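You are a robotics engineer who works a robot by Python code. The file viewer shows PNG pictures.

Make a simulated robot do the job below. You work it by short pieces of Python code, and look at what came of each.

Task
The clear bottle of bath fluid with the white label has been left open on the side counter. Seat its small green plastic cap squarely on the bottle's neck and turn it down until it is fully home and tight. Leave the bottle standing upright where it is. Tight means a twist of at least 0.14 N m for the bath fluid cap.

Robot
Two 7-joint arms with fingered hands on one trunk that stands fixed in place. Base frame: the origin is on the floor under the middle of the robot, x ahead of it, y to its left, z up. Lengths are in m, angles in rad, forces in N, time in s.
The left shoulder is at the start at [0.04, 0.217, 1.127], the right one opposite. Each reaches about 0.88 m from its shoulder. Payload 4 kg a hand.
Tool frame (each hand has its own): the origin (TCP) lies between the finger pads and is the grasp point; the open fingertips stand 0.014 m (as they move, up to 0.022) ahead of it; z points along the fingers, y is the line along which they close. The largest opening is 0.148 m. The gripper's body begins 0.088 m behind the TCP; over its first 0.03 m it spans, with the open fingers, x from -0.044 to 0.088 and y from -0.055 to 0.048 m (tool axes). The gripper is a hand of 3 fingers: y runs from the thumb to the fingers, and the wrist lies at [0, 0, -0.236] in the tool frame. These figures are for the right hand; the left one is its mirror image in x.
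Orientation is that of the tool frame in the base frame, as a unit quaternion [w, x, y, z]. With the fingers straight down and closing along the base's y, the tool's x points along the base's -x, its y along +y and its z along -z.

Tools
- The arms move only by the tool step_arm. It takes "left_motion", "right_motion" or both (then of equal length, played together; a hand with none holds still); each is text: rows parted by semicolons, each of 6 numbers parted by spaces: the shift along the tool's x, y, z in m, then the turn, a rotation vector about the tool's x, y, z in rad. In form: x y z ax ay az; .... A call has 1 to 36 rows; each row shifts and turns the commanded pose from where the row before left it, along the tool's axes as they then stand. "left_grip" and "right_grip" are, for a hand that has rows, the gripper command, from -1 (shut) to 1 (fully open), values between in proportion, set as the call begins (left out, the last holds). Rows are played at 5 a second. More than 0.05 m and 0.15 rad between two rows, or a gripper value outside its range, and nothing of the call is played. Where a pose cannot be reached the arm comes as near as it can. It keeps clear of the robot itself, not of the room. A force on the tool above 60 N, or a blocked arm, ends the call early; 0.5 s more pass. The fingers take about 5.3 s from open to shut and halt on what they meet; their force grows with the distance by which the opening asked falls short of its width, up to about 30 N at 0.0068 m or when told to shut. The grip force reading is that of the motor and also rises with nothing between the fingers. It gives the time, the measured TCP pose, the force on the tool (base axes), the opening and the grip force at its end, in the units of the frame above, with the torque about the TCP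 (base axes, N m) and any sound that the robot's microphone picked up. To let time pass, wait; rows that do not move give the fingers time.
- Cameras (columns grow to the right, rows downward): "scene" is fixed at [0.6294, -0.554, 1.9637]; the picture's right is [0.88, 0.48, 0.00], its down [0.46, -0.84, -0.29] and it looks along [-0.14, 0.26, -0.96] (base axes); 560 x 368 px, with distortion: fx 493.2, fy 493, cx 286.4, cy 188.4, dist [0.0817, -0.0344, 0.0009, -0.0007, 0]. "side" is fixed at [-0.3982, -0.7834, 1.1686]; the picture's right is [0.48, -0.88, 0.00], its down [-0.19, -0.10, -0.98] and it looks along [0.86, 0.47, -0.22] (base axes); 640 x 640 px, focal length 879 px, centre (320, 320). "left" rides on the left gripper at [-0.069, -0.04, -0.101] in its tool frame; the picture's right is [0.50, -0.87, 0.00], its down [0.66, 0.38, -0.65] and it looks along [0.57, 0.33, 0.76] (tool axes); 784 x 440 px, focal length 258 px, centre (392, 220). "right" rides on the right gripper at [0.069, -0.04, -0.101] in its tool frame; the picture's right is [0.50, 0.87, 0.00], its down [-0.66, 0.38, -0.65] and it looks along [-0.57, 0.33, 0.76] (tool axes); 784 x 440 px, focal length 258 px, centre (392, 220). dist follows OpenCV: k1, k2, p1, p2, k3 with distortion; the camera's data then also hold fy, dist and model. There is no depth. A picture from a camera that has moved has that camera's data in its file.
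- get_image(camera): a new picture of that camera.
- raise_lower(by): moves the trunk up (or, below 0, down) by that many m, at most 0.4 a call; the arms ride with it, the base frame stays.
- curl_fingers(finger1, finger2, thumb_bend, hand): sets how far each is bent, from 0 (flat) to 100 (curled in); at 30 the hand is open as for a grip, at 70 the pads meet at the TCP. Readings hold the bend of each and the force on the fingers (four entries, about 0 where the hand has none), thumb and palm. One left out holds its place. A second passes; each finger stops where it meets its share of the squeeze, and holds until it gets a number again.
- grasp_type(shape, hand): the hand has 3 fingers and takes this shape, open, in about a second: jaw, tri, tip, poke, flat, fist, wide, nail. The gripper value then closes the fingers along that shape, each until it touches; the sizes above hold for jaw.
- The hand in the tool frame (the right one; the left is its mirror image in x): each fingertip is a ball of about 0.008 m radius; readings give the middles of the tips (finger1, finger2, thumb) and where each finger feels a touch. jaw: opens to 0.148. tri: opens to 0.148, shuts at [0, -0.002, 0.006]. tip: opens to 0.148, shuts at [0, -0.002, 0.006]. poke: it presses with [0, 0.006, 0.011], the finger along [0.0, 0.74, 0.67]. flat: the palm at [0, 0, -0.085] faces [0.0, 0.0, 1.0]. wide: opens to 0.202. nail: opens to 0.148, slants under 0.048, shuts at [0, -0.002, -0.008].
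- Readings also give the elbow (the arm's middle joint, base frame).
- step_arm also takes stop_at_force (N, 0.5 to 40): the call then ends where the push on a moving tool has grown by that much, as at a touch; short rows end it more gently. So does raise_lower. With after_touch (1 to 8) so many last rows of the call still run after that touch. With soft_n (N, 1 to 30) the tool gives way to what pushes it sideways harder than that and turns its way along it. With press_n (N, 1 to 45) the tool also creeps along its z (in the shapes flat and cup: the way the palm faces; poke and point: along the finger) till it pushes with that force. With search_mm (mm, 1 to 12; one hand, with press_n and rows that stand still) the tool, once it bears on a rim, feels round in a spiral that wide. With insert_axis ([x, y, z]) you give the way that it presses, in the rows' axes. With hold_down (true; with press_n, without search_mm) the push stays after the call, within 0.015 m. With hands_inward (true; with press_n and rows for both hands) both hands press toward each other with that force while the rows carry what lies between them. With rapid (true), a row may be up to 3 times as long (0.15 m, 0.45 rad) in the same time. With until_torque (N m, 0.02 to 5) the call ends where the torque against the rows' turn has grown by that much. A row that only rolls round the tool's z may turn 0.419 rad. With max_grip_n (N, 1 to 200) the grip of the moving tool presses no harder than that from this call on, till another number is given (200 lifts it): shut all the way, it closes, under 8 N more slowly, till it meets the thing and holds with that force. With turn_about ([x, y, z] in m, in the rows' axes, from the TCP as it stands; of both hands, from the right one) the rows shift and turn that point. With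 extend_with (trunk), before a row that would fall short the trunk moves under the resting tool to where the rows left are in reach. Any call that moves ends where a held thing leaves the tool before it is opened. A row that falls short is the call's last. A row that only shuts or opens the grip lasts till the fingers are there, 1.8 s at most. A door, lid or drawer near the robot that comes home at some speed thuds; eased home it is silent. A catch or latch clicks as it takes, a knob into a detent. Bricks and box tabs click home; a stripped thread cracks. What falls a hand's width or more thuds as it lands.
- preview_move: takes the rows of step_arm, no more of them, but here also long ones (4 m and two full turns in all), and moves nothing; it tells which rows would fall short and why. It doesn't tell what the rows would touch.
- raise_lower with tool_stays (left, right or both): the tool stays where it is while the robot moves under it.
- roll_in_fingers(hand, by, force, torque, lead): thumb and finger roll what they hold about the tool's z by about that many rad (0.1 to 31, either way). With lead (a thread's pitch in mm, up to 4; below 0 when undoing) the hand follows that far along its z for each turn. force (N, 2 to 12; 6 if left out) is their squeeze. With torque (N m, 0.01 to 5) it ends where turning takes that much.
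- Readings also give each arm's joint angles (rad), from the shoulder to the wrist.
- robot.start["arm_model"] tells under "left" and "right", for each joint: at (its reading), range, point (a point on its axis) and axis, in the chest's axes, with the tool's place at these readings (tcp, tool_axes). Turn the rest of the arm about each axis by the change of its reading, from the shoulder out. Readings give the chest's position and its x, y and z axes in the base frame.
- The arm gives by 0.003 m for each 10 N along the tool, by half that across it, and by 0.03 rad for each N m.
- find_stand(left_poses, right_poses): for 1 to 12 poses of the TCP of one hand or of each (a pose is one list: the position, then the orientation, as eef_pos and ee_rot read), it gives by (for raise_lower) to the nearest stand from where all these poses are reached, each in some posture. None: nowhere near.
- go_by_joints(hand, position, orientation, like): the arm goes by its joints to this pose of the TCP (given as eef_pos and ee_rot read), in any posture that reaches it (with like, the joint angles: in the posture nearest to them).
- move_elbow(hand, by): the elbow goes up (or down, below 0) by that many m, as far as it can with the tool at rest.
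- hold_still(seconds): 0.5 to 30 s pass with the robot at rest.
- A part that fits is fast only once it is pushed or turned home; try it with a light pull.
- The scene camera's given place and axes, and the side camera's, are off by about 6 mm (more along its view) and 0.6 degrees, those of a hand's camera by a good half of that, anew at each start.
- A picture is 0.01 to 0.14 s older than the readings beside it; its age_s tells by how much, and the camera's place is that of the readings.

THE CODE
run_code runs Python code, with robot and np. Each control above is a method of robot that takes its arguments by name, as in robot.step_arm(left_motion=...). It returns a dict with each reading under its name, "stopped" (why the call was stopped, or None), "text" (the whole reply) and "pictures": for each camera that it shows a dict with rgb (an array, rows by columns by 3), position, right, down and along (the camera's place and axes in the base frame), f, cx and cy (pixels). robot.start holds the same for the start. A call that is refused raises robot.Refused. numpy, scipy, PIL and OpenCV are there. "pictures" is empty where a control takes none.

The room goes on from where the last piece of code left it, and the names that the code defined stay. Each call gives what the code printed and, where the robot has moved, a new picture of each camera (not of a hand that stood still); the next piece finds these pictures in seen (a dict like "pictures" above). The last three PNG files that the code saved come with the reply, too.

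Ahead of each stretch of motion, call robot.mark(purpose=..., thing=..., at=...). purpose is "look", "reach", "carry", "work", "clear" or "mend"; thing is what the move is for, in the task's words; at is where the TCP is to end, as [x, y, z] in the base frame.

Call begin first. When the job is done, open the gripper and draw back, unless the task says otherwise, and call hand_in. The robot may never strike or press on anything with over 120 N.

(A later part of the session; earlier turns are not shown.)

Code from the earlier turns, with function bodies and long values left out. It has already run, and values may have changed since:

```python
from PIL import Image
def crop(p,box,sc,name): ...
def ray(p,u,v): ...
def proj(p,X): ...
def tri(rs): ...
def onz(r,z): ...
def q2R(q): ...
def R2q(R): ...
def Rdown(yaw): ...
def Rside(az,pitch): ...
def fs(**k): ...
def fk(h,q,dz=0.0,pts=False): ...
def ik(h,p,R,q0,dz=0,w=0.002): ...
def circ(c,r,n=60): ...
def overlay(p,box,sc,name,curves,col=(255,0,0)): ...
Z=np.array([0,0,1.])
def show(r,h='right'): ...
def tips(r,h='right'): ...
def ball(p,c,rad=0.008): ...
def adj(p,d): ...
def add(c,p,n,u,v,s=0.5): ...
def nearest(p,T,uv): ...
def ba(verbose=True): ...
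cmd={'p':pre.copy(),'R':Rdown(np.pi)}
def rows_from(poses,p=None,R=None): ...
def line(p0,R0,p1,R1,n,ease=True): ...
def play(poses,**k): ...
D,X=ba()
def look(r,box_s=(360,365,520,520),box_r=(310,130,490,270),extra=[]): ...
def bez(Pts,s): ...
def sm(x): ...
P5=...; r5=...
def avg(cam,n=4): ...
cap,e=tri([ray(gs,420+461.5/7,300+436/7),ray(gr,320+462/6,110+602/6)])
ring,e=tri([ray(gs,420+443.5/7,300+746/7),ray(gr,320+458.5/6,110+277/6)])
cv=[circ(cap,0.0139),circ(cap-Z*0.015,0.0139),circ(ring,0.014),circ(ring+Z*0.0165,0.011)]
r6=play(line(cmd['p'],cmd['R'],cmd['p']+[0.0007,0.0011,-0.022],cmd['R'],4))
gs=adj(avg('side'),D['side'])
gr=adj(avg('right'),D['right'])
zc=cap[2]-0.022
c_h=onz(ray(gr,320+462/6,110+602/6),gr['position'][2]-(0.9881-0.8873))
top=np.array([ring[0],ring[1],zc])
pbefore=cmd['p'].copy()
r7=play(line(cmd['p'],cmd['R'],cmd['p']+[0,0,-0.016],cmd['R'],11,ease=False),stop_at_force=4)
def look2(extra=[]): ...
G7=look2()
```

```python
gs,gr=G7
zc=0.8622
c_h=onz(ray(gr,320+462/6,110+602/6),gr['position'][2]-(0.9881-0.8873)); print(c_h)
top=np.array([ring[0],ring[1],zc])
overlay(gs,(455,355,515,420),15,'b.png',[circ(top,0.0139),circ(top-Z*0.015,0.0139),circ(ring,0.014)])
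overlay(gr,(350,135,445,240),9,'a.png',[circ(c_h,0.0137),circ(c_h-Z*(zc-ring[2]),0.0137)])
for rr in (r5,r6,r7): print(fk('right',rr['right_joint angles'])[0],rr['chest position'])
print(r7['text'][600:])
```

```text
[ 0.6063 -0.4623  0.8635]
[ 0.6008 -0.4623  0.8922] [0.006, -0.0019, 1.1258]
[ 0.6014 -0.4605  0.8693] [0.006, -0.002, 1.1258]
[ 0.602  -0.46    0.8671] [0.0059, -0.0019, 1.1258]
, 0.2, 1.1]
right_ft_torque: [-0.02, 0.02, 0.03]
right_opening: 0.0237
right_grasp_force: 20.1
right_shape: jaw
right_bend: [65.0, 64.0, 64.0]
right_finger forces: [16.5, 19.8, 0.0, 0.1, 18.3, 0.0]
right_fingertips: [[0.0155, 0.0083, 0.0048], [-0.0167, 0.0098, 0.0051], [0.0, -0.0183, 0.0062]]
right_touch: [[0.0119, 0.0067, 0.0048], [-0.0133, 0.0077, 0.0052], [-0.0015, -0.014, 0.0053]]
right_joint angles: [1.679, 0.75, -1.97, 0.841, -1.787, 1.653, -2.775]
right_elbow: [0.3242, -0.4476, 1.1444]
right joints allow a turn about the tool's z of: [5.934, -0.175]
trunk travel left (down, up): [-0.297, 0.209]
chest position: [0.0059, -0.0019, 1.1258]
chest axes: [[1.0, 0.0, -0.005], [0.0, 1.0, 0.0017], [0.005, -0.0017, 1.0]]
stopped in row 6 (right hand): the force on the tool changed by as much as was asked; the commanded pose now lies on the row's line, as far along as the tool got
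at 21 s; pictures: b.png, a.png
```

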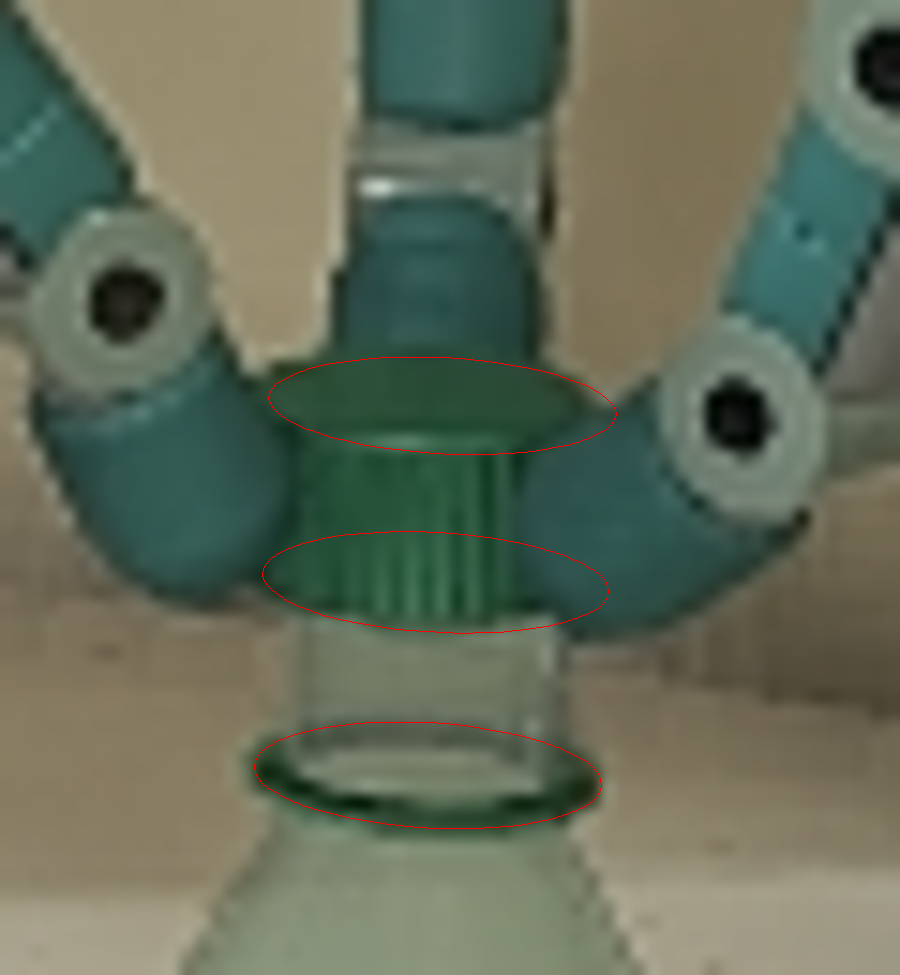

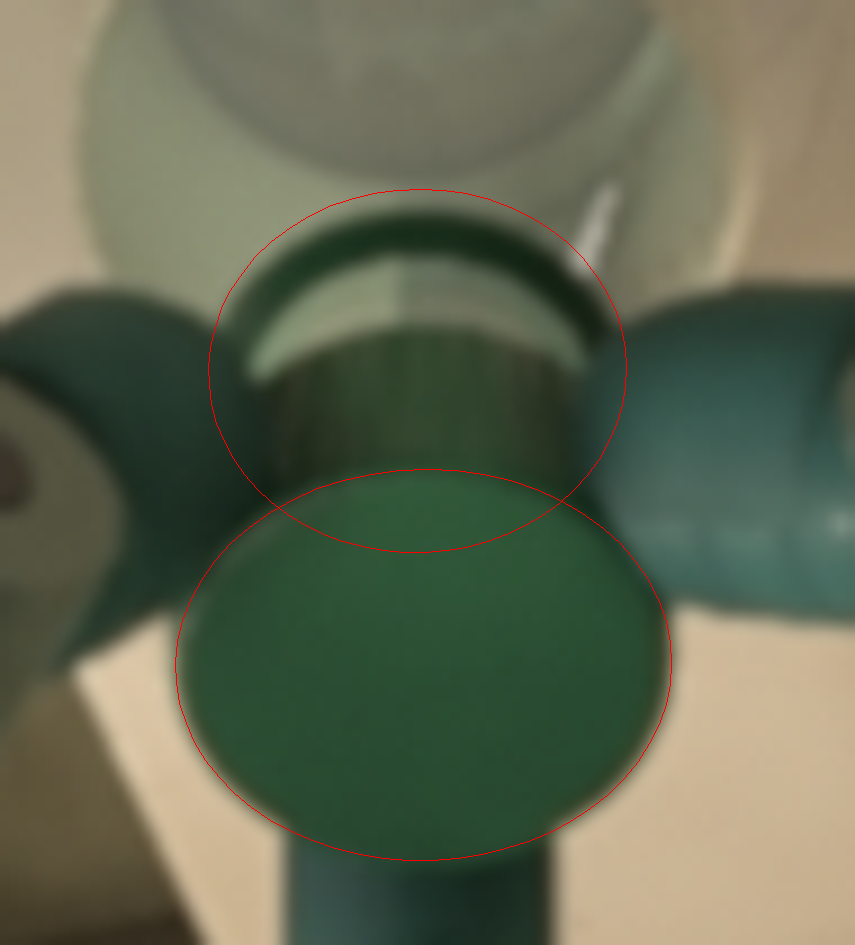

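```python
cmd['p']=np.array([pbefore[0],pbefore[1],0.863])
r8=play(line(cmd['p'],cmd['R'],cmd['p']+[-0.0006,-0.0014,0.0004],cmd['R'],2,ease=False)); show(r8)
def look3(zc):
    gs=adj(avg('side'),D['side']); gr=adj(avg('right'),D['right'])
    c_h=onz(ray(gr,320+462/6,110+602/6),gr['position'][2]-(0.9881-0.8873)); print(c_h)
    top=np.array([ring[0],ring[1],zc])
    overlay(gs,(455,355,515,420),15,'b.png',[circ(top,0.0139),circ(top-Z*0.015,0.0139),circ(ring,0.014)])
    overlay(gr,(350,135,445,240),9,'a.png',[circ(c_h,0.0137),circ(c_h-Z*(zc-ring[2]),0.0137)])
    return gs,gr
G8=look3(0.8632); print(fk('right',r8['right_joint angles'])[0])
```

```text
t 22.0 stopped None
  eef_pos [0.605, -0.4645, 0.8623]
  ee_rot [-0.002, 0.929, 0.369, 0.0]
  force [0.7, 0.0, 0.6]
  ft_torque [-0.01, 0.01, 0.02]
  opening 0.0237
  grasp_force 13.7
  bend [64.0, 64.0, 64.0]
  finger forces [12.0, 15.4, 0.0, 0.0, 13.4, 0.1]
  fingertips [[0.0155, 0.0083, 0.0048], [-0.0173, 0.009, 0.0056], [0.0003, -0.0191, 0.0061]]
  joint angles [1.681, 0.756, -1.97, 0.846, -1.787, 1.653, -2.777]
[ 0.6051 -0.4653  0.8637]
[ 0.6008 -0.4617  0.8677]
at 22 s; pictures: scene, side, b.png, a.png
```

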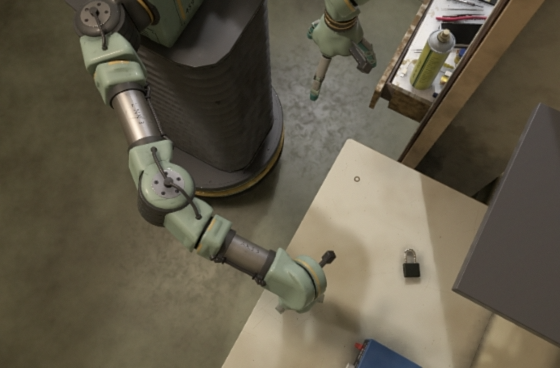

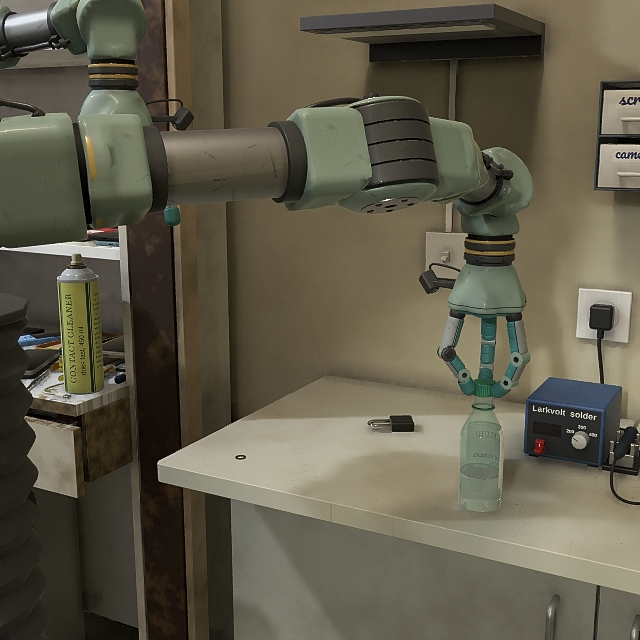

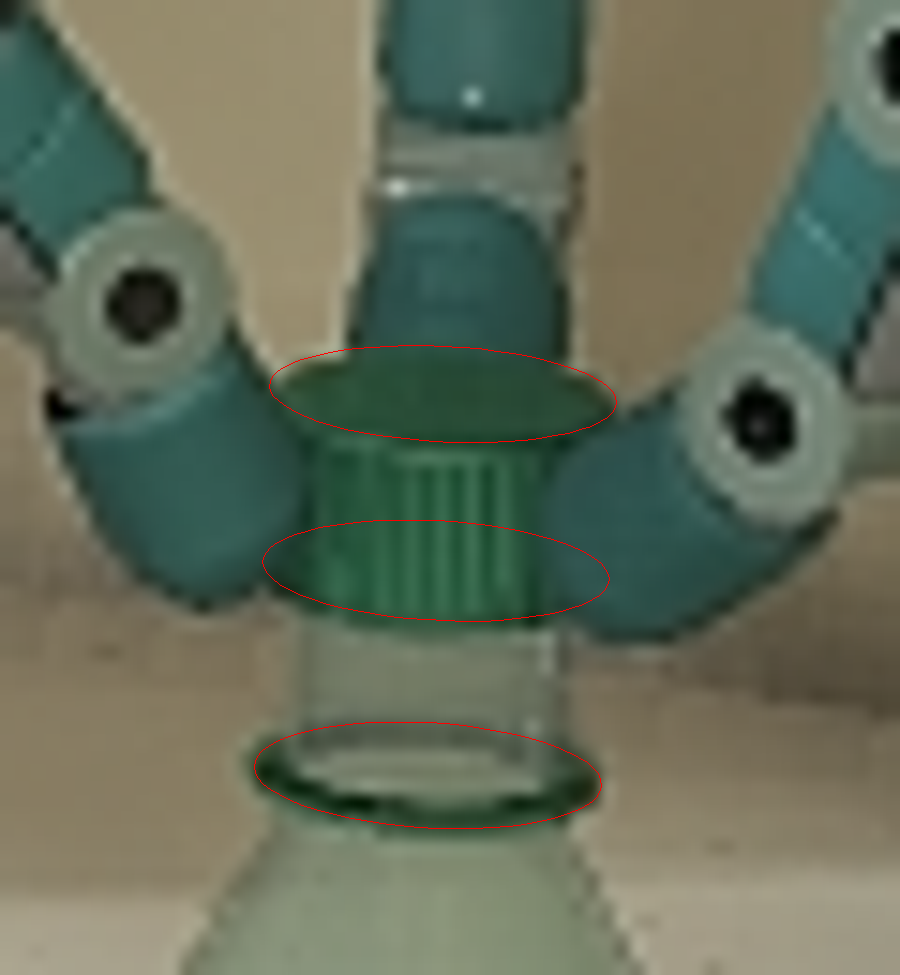

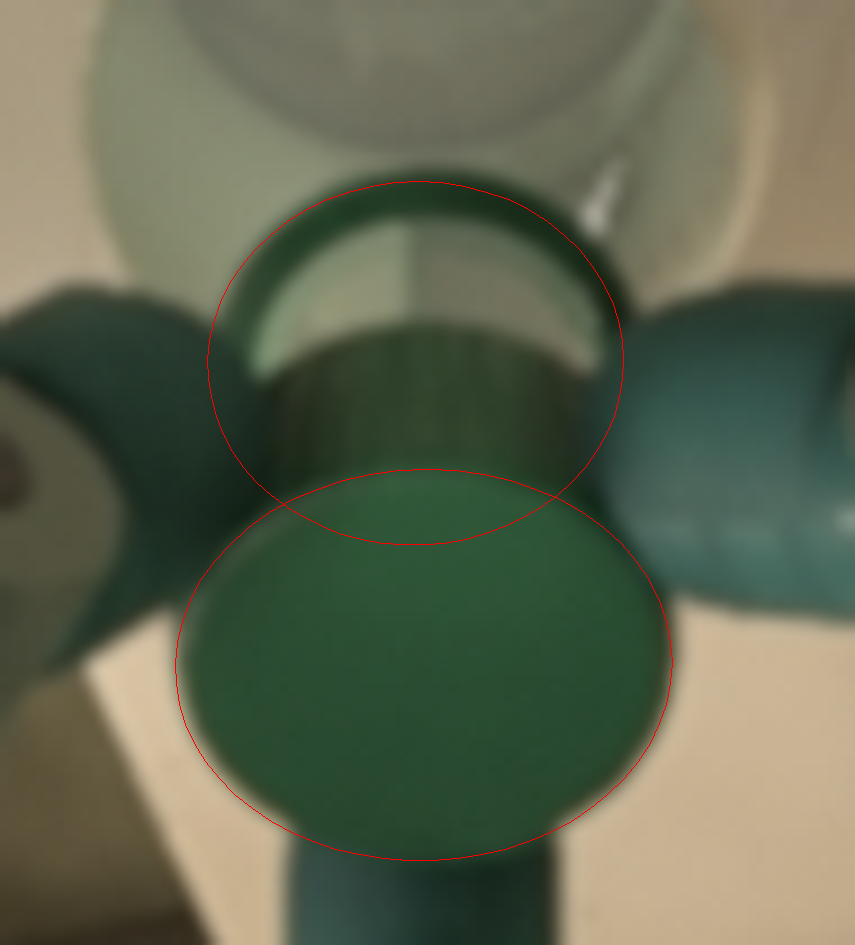

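```python
robot.mark(purpose='work',thing='green cap',at=[0.6058,-0.464,0.853])
p=cmd['p']+[0.0004,0.0002,0]
r9=play([(p,cmd['R'])]*6,press_n=4); show(r9); print(r9['text'][-400:], r9.get('right_mean force'))
G9=look3(r9['right_eef_pos'][2]); print(fk('right',r9['right_joint angles'])[0])
```

```text
t 23.9 stopped None
  eef_pos [0.6071, -0.463, 0.8535]
  ee_rot [-0.002, 0.929, 0.369, 0.0]
  force [0.0, 0.6, 0.1]
  ft_torque [0.01, 0.02, 0.0]
  opening 0.0237
  grasp_force 13.9
  bend [64.0, 64.0, 64.0]
  finger forces [11.6, 15.7, 0.1, 0.1, 13.9, 0.0]
  fingertips [[0.0155, 0.0083, 0.0048], [-0.0173, 0.009, 0.0056], [0.0003, -0.0191, 0.0061]]
  joint angles [1.66, 0.75, -1.963, 0.834, -1.782, 1.635, -2.773]
0054], [-0.0122, 0.0077, 0.0054], [-0.0009, -0.0138, 0.0057]]
right_joint angles: [1.66, 0.75, -1.963, 0.834, -1.782, 1.635, -2.773]
right_elbow: [0.3262, -0.4468, 1.1388]
right joints allow a turn about the tool's z of: [5.934, -0.175]
trunk travel left (down, up): [-0.297, 0.209]
chest position: [0.0059, -0.0019, 1.1258]
chest axes: [[1.0, 0.0, -0.005], [0.0, 1.0, 0.0018], [0.005, -0.0018, 1.0]] [0.09, -0.01, -0.07]
[ 0.6057 -0.4633  0.8535]
[ 0.6021 -0.461   0.8585]
at 24 s; pictures: scene, right, side, b.png, a.png
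```

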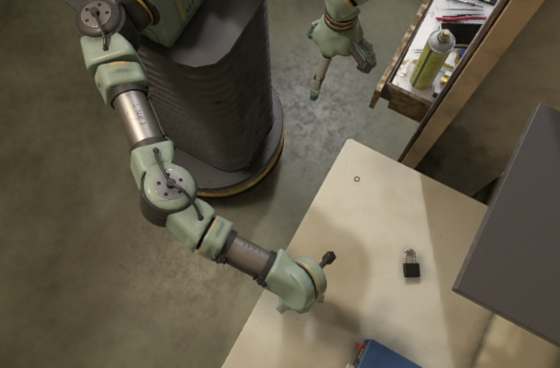

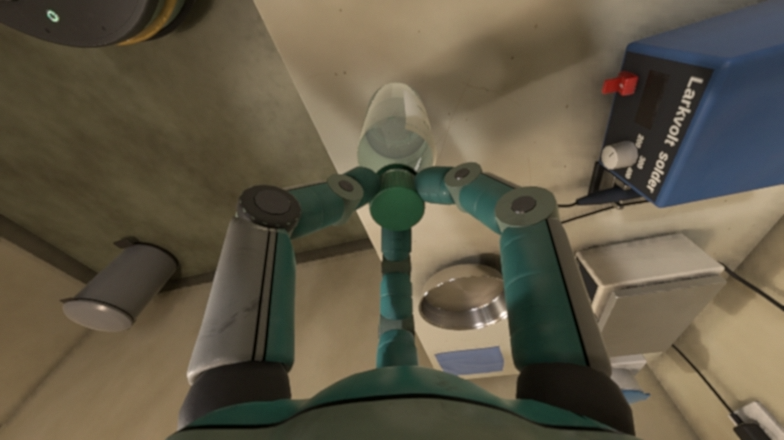

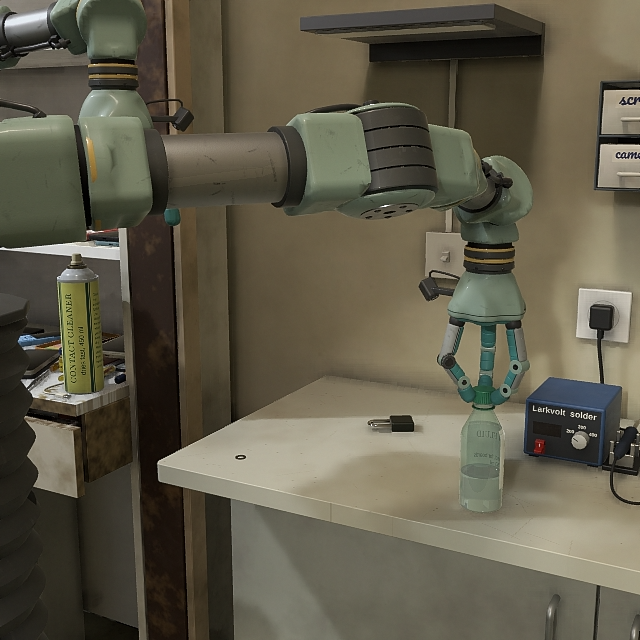

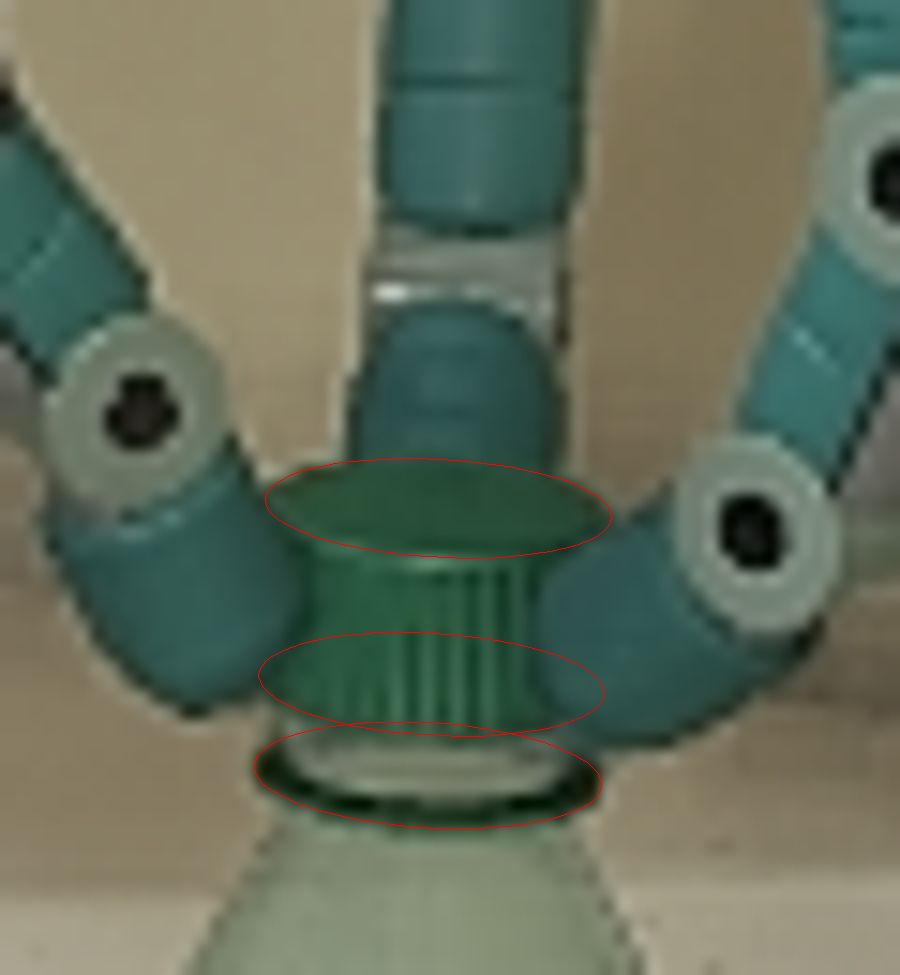

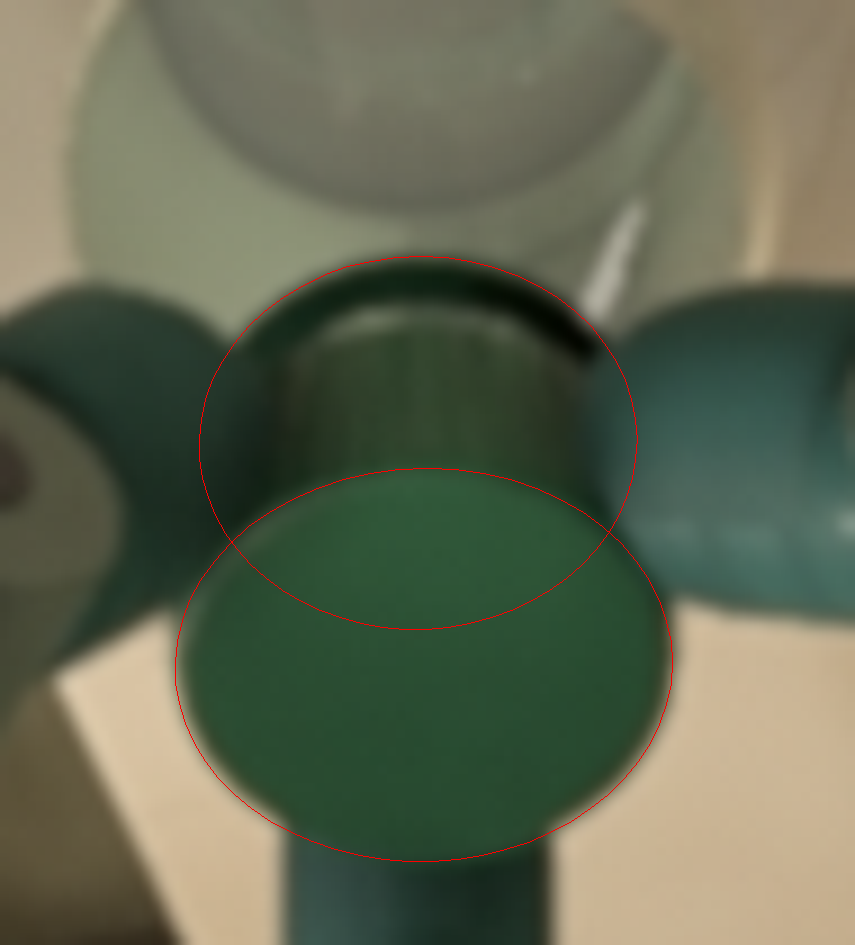

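```python
robot.mark(purpose='work',thing='green cap',at=[0.6058,-0.464,0.849])
def turnrows(a): return '; '.join('0 0 0 0 0 %.4f'%x for x in a)
r10=robot.step_arm(right_motion=turnrows([0,0,0.1,0.2]+[0.27]*10+[0.15]),press_n=10,until_torque=0.12); show(r10); print(r10['text'][-500:])
G10=look2()
```

```text
t 27.5 stopped None
  eef_pos [0.606, -0.464, 0.8503]
  ee_rot [0.001, -0.368, 0.93, 0.0]
  force [-1.5, -1.5, 10.0]
  ft_torque [0.03, 0.0, 0.02]
  opening 0.024
  grasp_force 19.7
  bend [65.0, 64.0, 64.0]
  finger forces [18.4, 21.3, 0.0, 0.0, 19.8, 0.1]
  fingertips [[0.0156, 0.0099, 0.0039], [-0.0175, 0.01, 0.0045], [0.0005, -0.0179, 0.0047]]
  joint angles [1.592, 0.763, -1.803, 0.831, -1.929, 1.696, 0.356]
.0099, 0.0039], [-0.0175, 0.01, 0.0045], [0.0005, -0.0179, 0.0047]]
right_touch: [[0.0121, 0.0079, 0.0047], [-0.013, 0.0089, 0.0046], [-0.0008, -0.0129, 0.0055]]
right_joint angles: [1.592, 0.763, -1.803, 0.831, -1.929, 1.696, 0.356]
right_elbow: [0.3235, -0.4458, 1.1261]
right joints allow a turn about the tool's z of: [2.793, -3.316]
trunk travel left (down, up): [-0.297, 0.209]
chest position: [0.003, -0.0017, 1.1264]
chest axes: [[1.0, 0.0, -0.0035], [0.0, 1.0, 0.001], [0.0035, -0.001, 1.0]]
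at 27 s; pictures: scene, right, side, b.png, a.png
```

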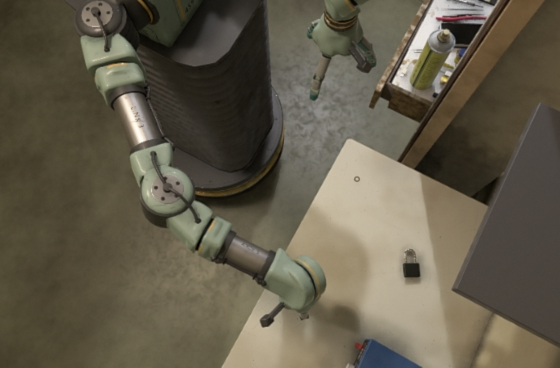

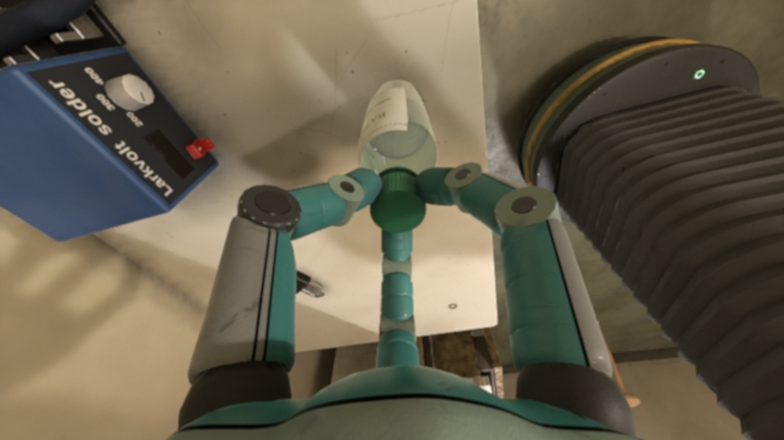

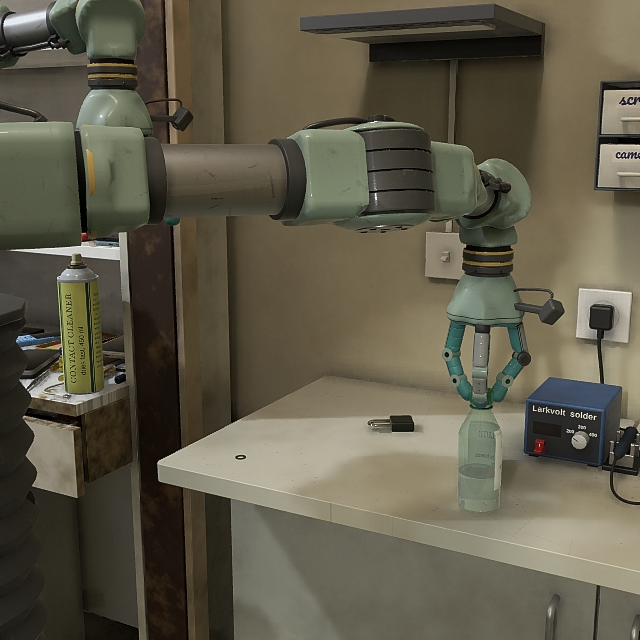

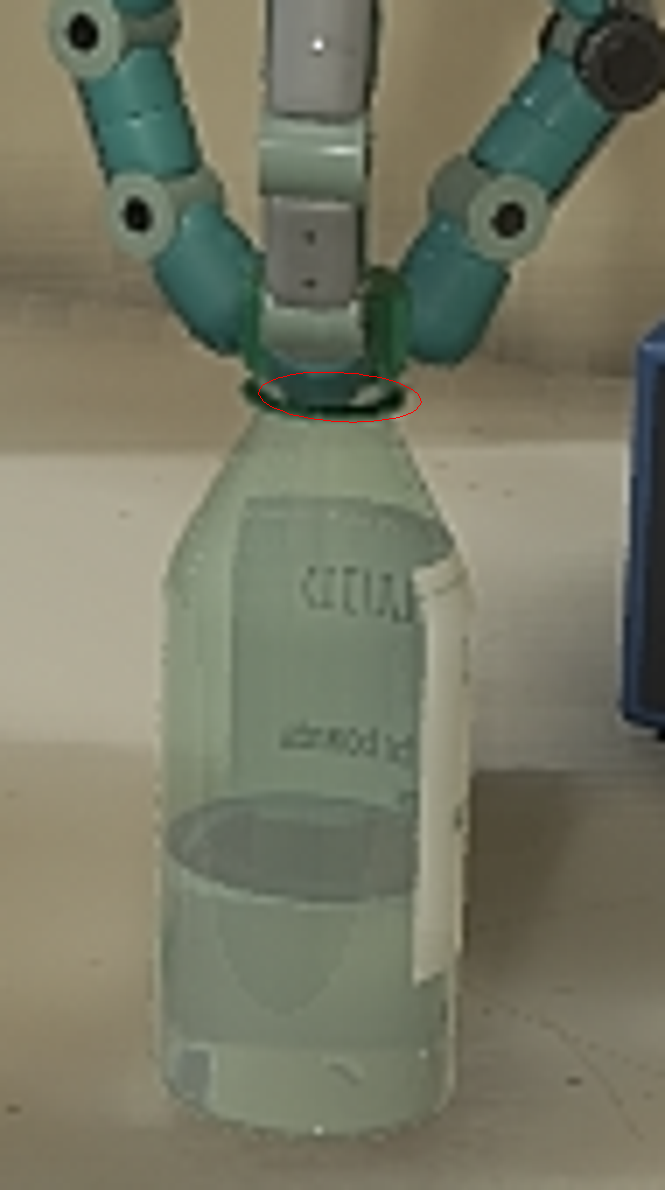

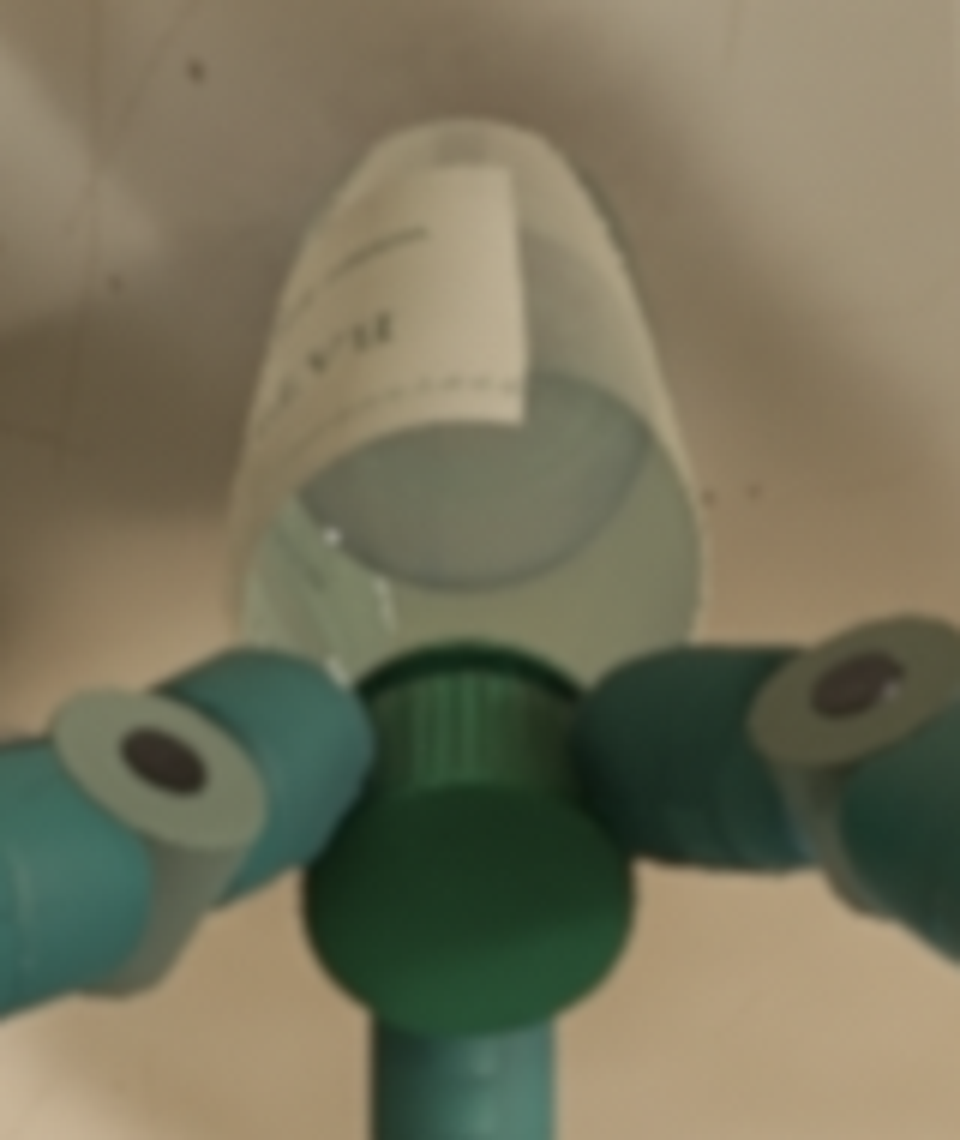

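```python
Rn=q2R(r10['right_ee_rot']); d=Rn.T@np.array([-0.0005,-0.0013,0])/2
rows='; '.join(['%.5f %.5f 0 0 0 0'%(d[0],d[1])]*2)+'; '+turnrows([0,0.05,0.1]+[0.15]*16)
r11=robot.step_arm(right_motion=rows,press_n=20,until_torque=0.19,max_grip_n=30,right_grip=-1); show(r11); print(r11['text'][-600:])
G11=look2()
```

```text
t 32.2 stopped None
  eef_pos [0.6059, -0.4647, 0.8409]
  ee_rot [-0.002, 0.783, 0.622, 0.002]
  force [-3.0, -3.0, 18.0]
  ft_torque [0.06, 0.13, 0.05]
  opening 0.0198
  grasp_force 29.7
  bend [70.0, 73.0, 66.0]
  finger forces [29.0, 33.1, 0.1, 0.0, 45.1, 0.1]
  fingertips [[0.0212, -0.0128, -0.0002], [0.007, 0.021, -0.0032], [-0.0001, -0.008, -0.0005]]
  joint angles [1.496, 0.761, -1.597, 0.801, -2.101, 1.775, 2.857]
.0]
right_finger forces: [29.0, 33.1, 0.1, 0.0, 45.1, 0.1]
right_fingertips: [[0.0212, -0.0128, -0.0002], [0.007, 0.021, -0.0032], [-0.0001, -0.008, -0.0005]]
right_touch: [[0.0221, -0.007, -0.003], [0.0077, 0.0165, -0.0037], [0.003, -0.0059, 0.0007]]
right_joint angles: [1.496, 0.761, -1.597, 0.801, -2.101, 1.775, 2.857]
right_elbow: [0.3225, -0.4484, 1.1027]
right joints allow a turn about the tool's z of: [0.175, -5.934]
trunk travel left (down, up): [-0.297, 0.209]
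chest position: [0.0019, -0.0008, 1.1254]
chest axes: [[1.0, -0.0001, -0.0024], [0.0001, 1.0, 0.0005], [0.0024, -0.0005, 1.0]]
at 32 s; pictures: scene, right, side, b.png, a.png
```

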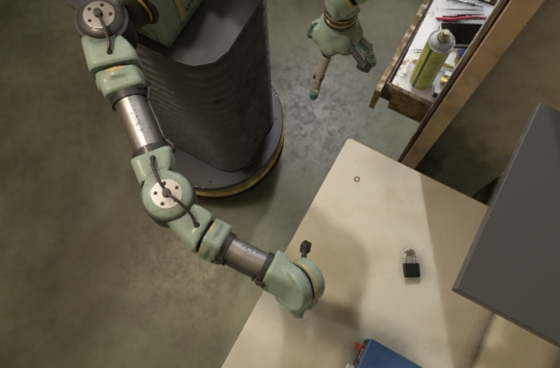

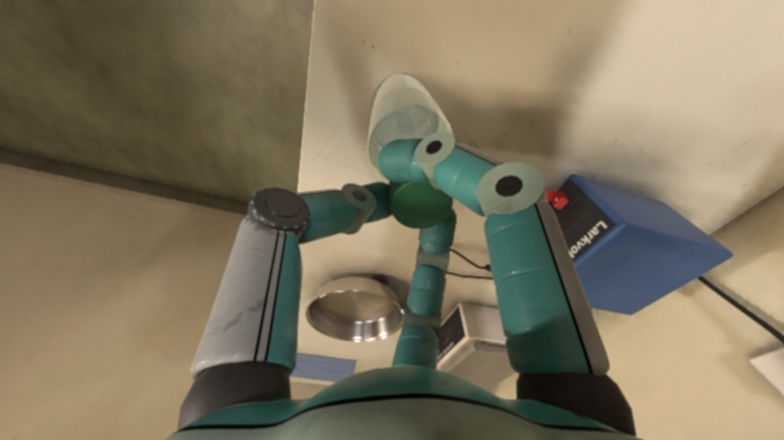

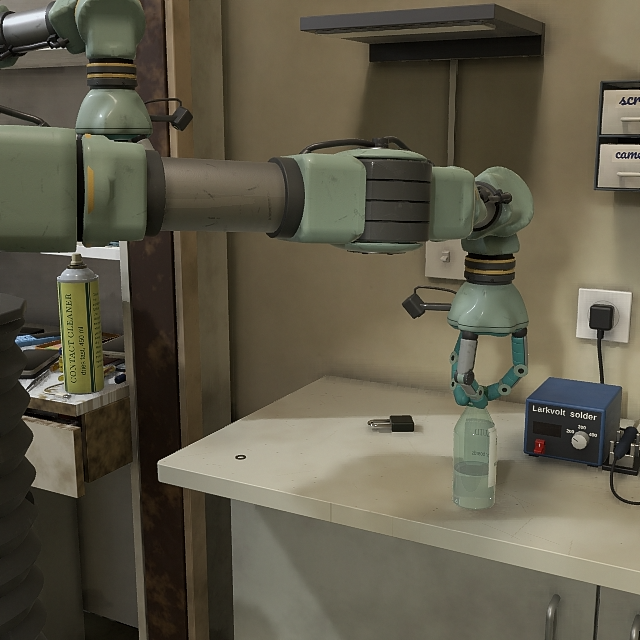

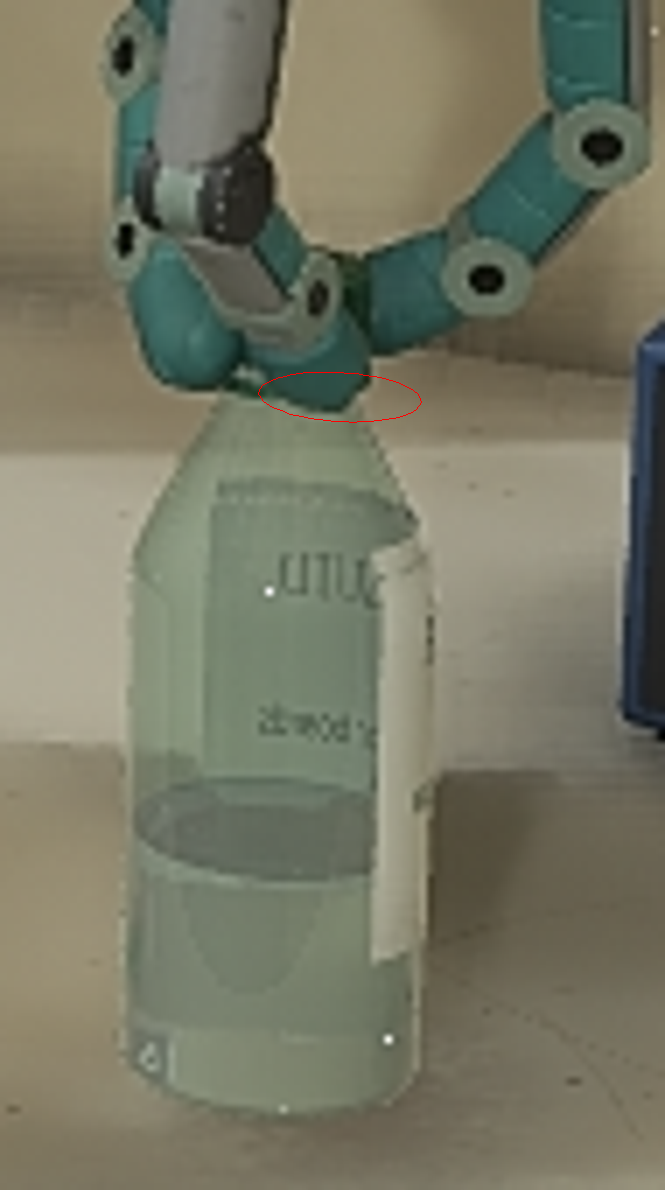

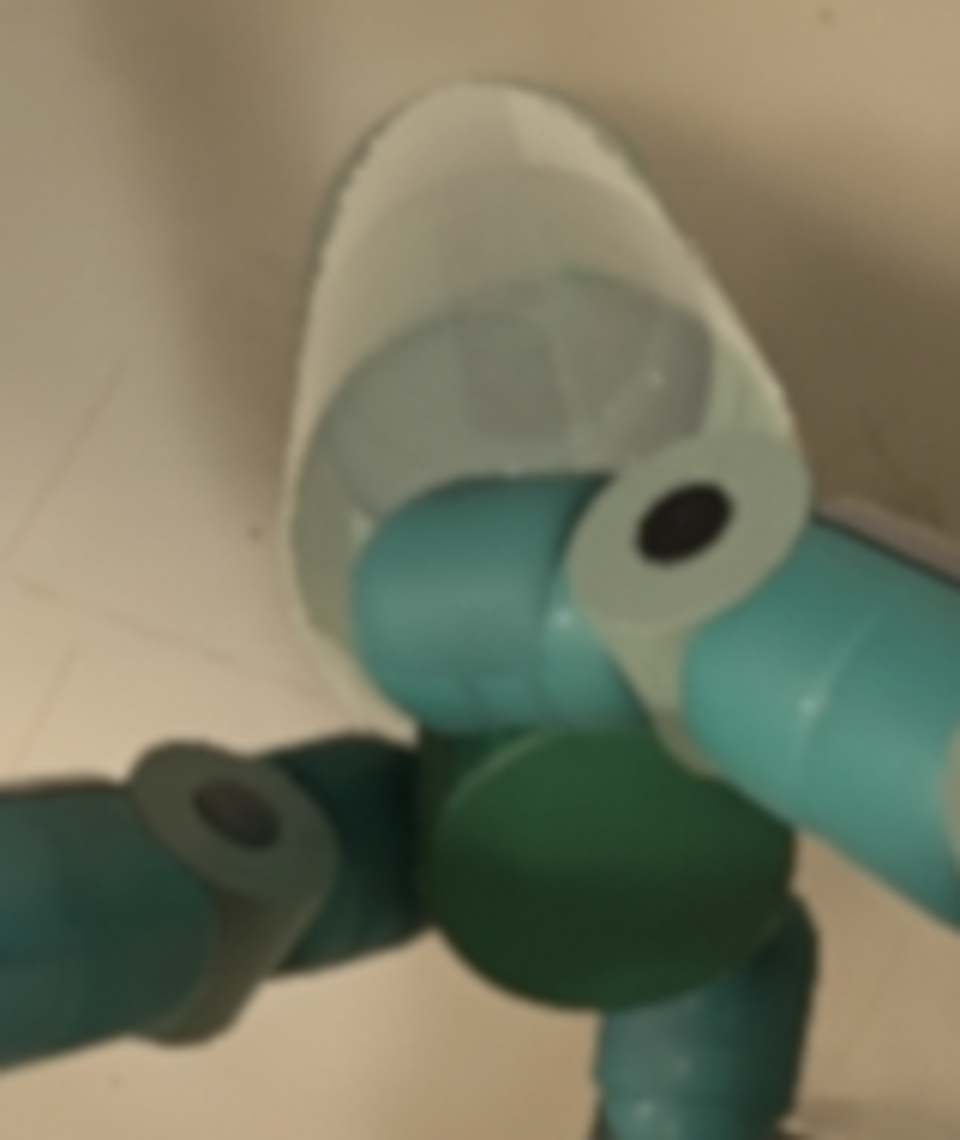

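```python
robot.mark(purpose='mend',thing='green cap',at=[0.606,-0.464,0.849])
r12=robot.step_arm(right_motion=turnrows([0]*6),press_n=2,max_grip_n=8); show(r12); print(r12['text'][-600:])
G12=look2()
```

```text
t 34.0 stopped None
  eef_pos [0.6049, -0.4645, 0.8451]
  ee_rot [0.0, 0.782, 0.623, 0.001]
  force [-0.2, -0.1, 1.7]
  ft_torque [-0.06, -0.04, 0.01]
  opening 0.0229
  grasp_force 7.5
  bend [65.0, 66.0, 65.0]
  finger forces [8.0, 8.4, 0.0, 0.0, 2.9, 0.0]
  fingertips [[0.0223, -0.0046, 0.0044], [-0.0088, 0.0192, 0.0048], [-0.0003, -0.0138, 0.003]]
  joint angles [1.51, 0.773, -1.602, 0.834, -2.108, 1.784, 2.873]
 66.0, 65.0]
right_finger forces: [8.0, 8.4, 0.0, 0.0, 2.9, 0.0]
right_fingertips: [[0.0223, -0.0046, 0.0044], [-0.0088, 0.0192, 0.0048], [-0.0003, -0.0138, 0.003]]
right_touch: [[0.0176, -0.0008, 0.0044], [-0.0048, 0.0162, 0.0036], [0.0018, -0.0081, 0.0029]]
right_joint angles: [1.51, 0.773, -1.602, 0.834, -2.108, 1.784, 2.873]
right_elbow: [0.3214, -0.4518, 1.1086]
right joints allow a turn about the tool's z of: [0.175, -5.934]
trunk travel left (down, up): [-0.297, 0.209]
chest position: [0.0059, -0.0014, 1.1259]
chest axes: [[1.0, 0.0, -0.0048], [0.0, 1.0, 0.0016], [0.0048, -0.0016, 1.0]]
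at 34 s; pictures: scene, right, side, b.png, a.png
```

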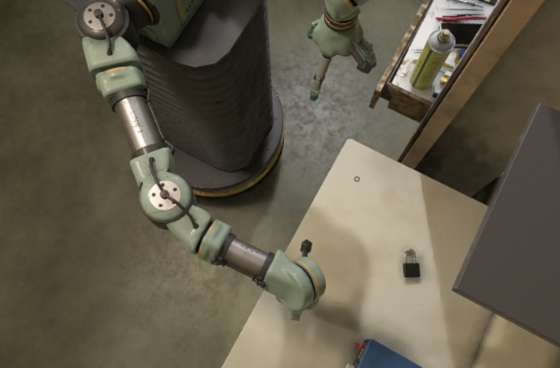

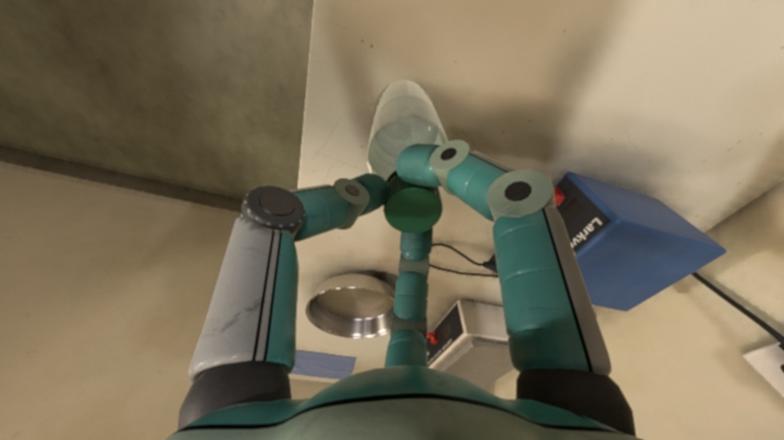

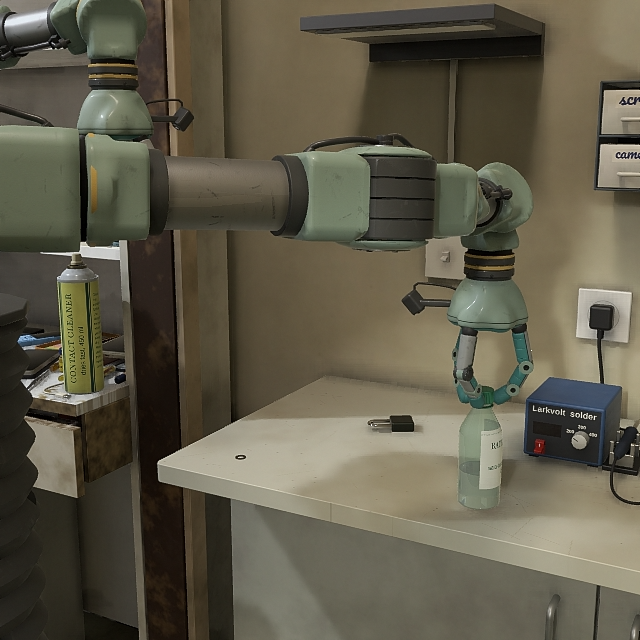

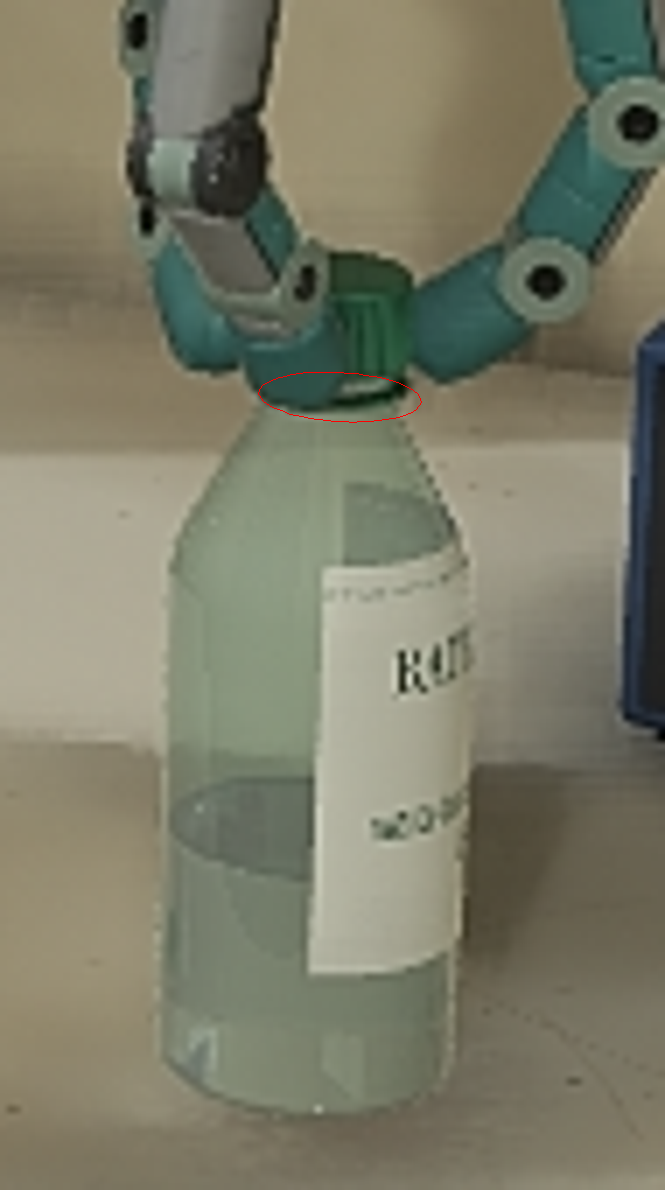

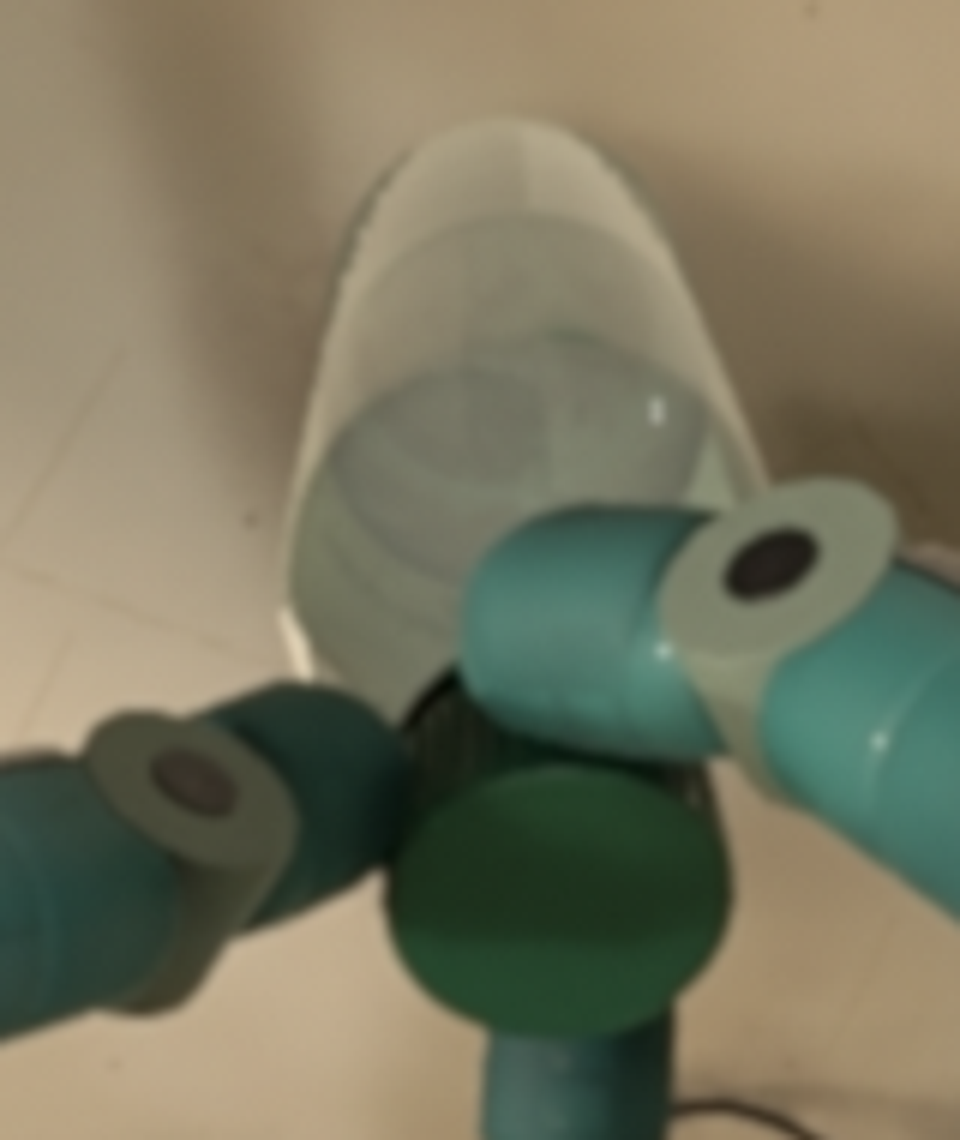

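```python
def bottle(base,top=None,zcap=0.850):
    base=np.array([base[0],base[1],0.7005]); ax=Z if top is None else (np.array([top[0],top[1],0.85])-base); ax=ax/ax[2]
    return [circ(base+ax*(z-0.7005),r) for z,r in [(0.7005,0.023),(0.705,0.0265),(0.798,0.0265),(0.8307,0.014),(zcap-0.015,0.0138),(zcap,0.0138)]]
def two(G,cv,name,bs=(440,375,520,520),br=(335,60,465,245)):
    overlay(G[0],bs,7,'t1.png',cv); overlay(G[1],br,6,'t2.png',cv)
    a=Image.open('t1.png'); b=Image.open('t2.png'); im=Image.new('RGB',(a.width+b.width,max(a.height,b.height))); im.paste(a,(0,0)); im.paste(b,(a.width,0))
    import os; os.remove('t1.png'); os.remove('t2.png'); im.save(name)
two(G9,bottle(ring,zcap=0.8535),'a.png')
c12,e=tri([ray(G12[0],435+333/7,350+277/7),ray(G12[1],320+560/6,60+905/6)]); print(c12,e)
two(G12,bottle(c12,zcap=c12[2]),'b.png')
c10,e=tri([ray(G10[0],435+328/7,350+278/7),ray(G10[1],320+469/6,60+912/6)]); print(c10,e)
two(G10,bottle(c10,zcap=c10[2]),'c.png')
```

```text
[ 0.6123 -0.4603  0.8504] [0.0004, 0.0004]
[ 0.6054 -0.4611  0.8521] [0.0003, 0.0003]
at 34 s; pictures: a.png, b.png, c.png
```

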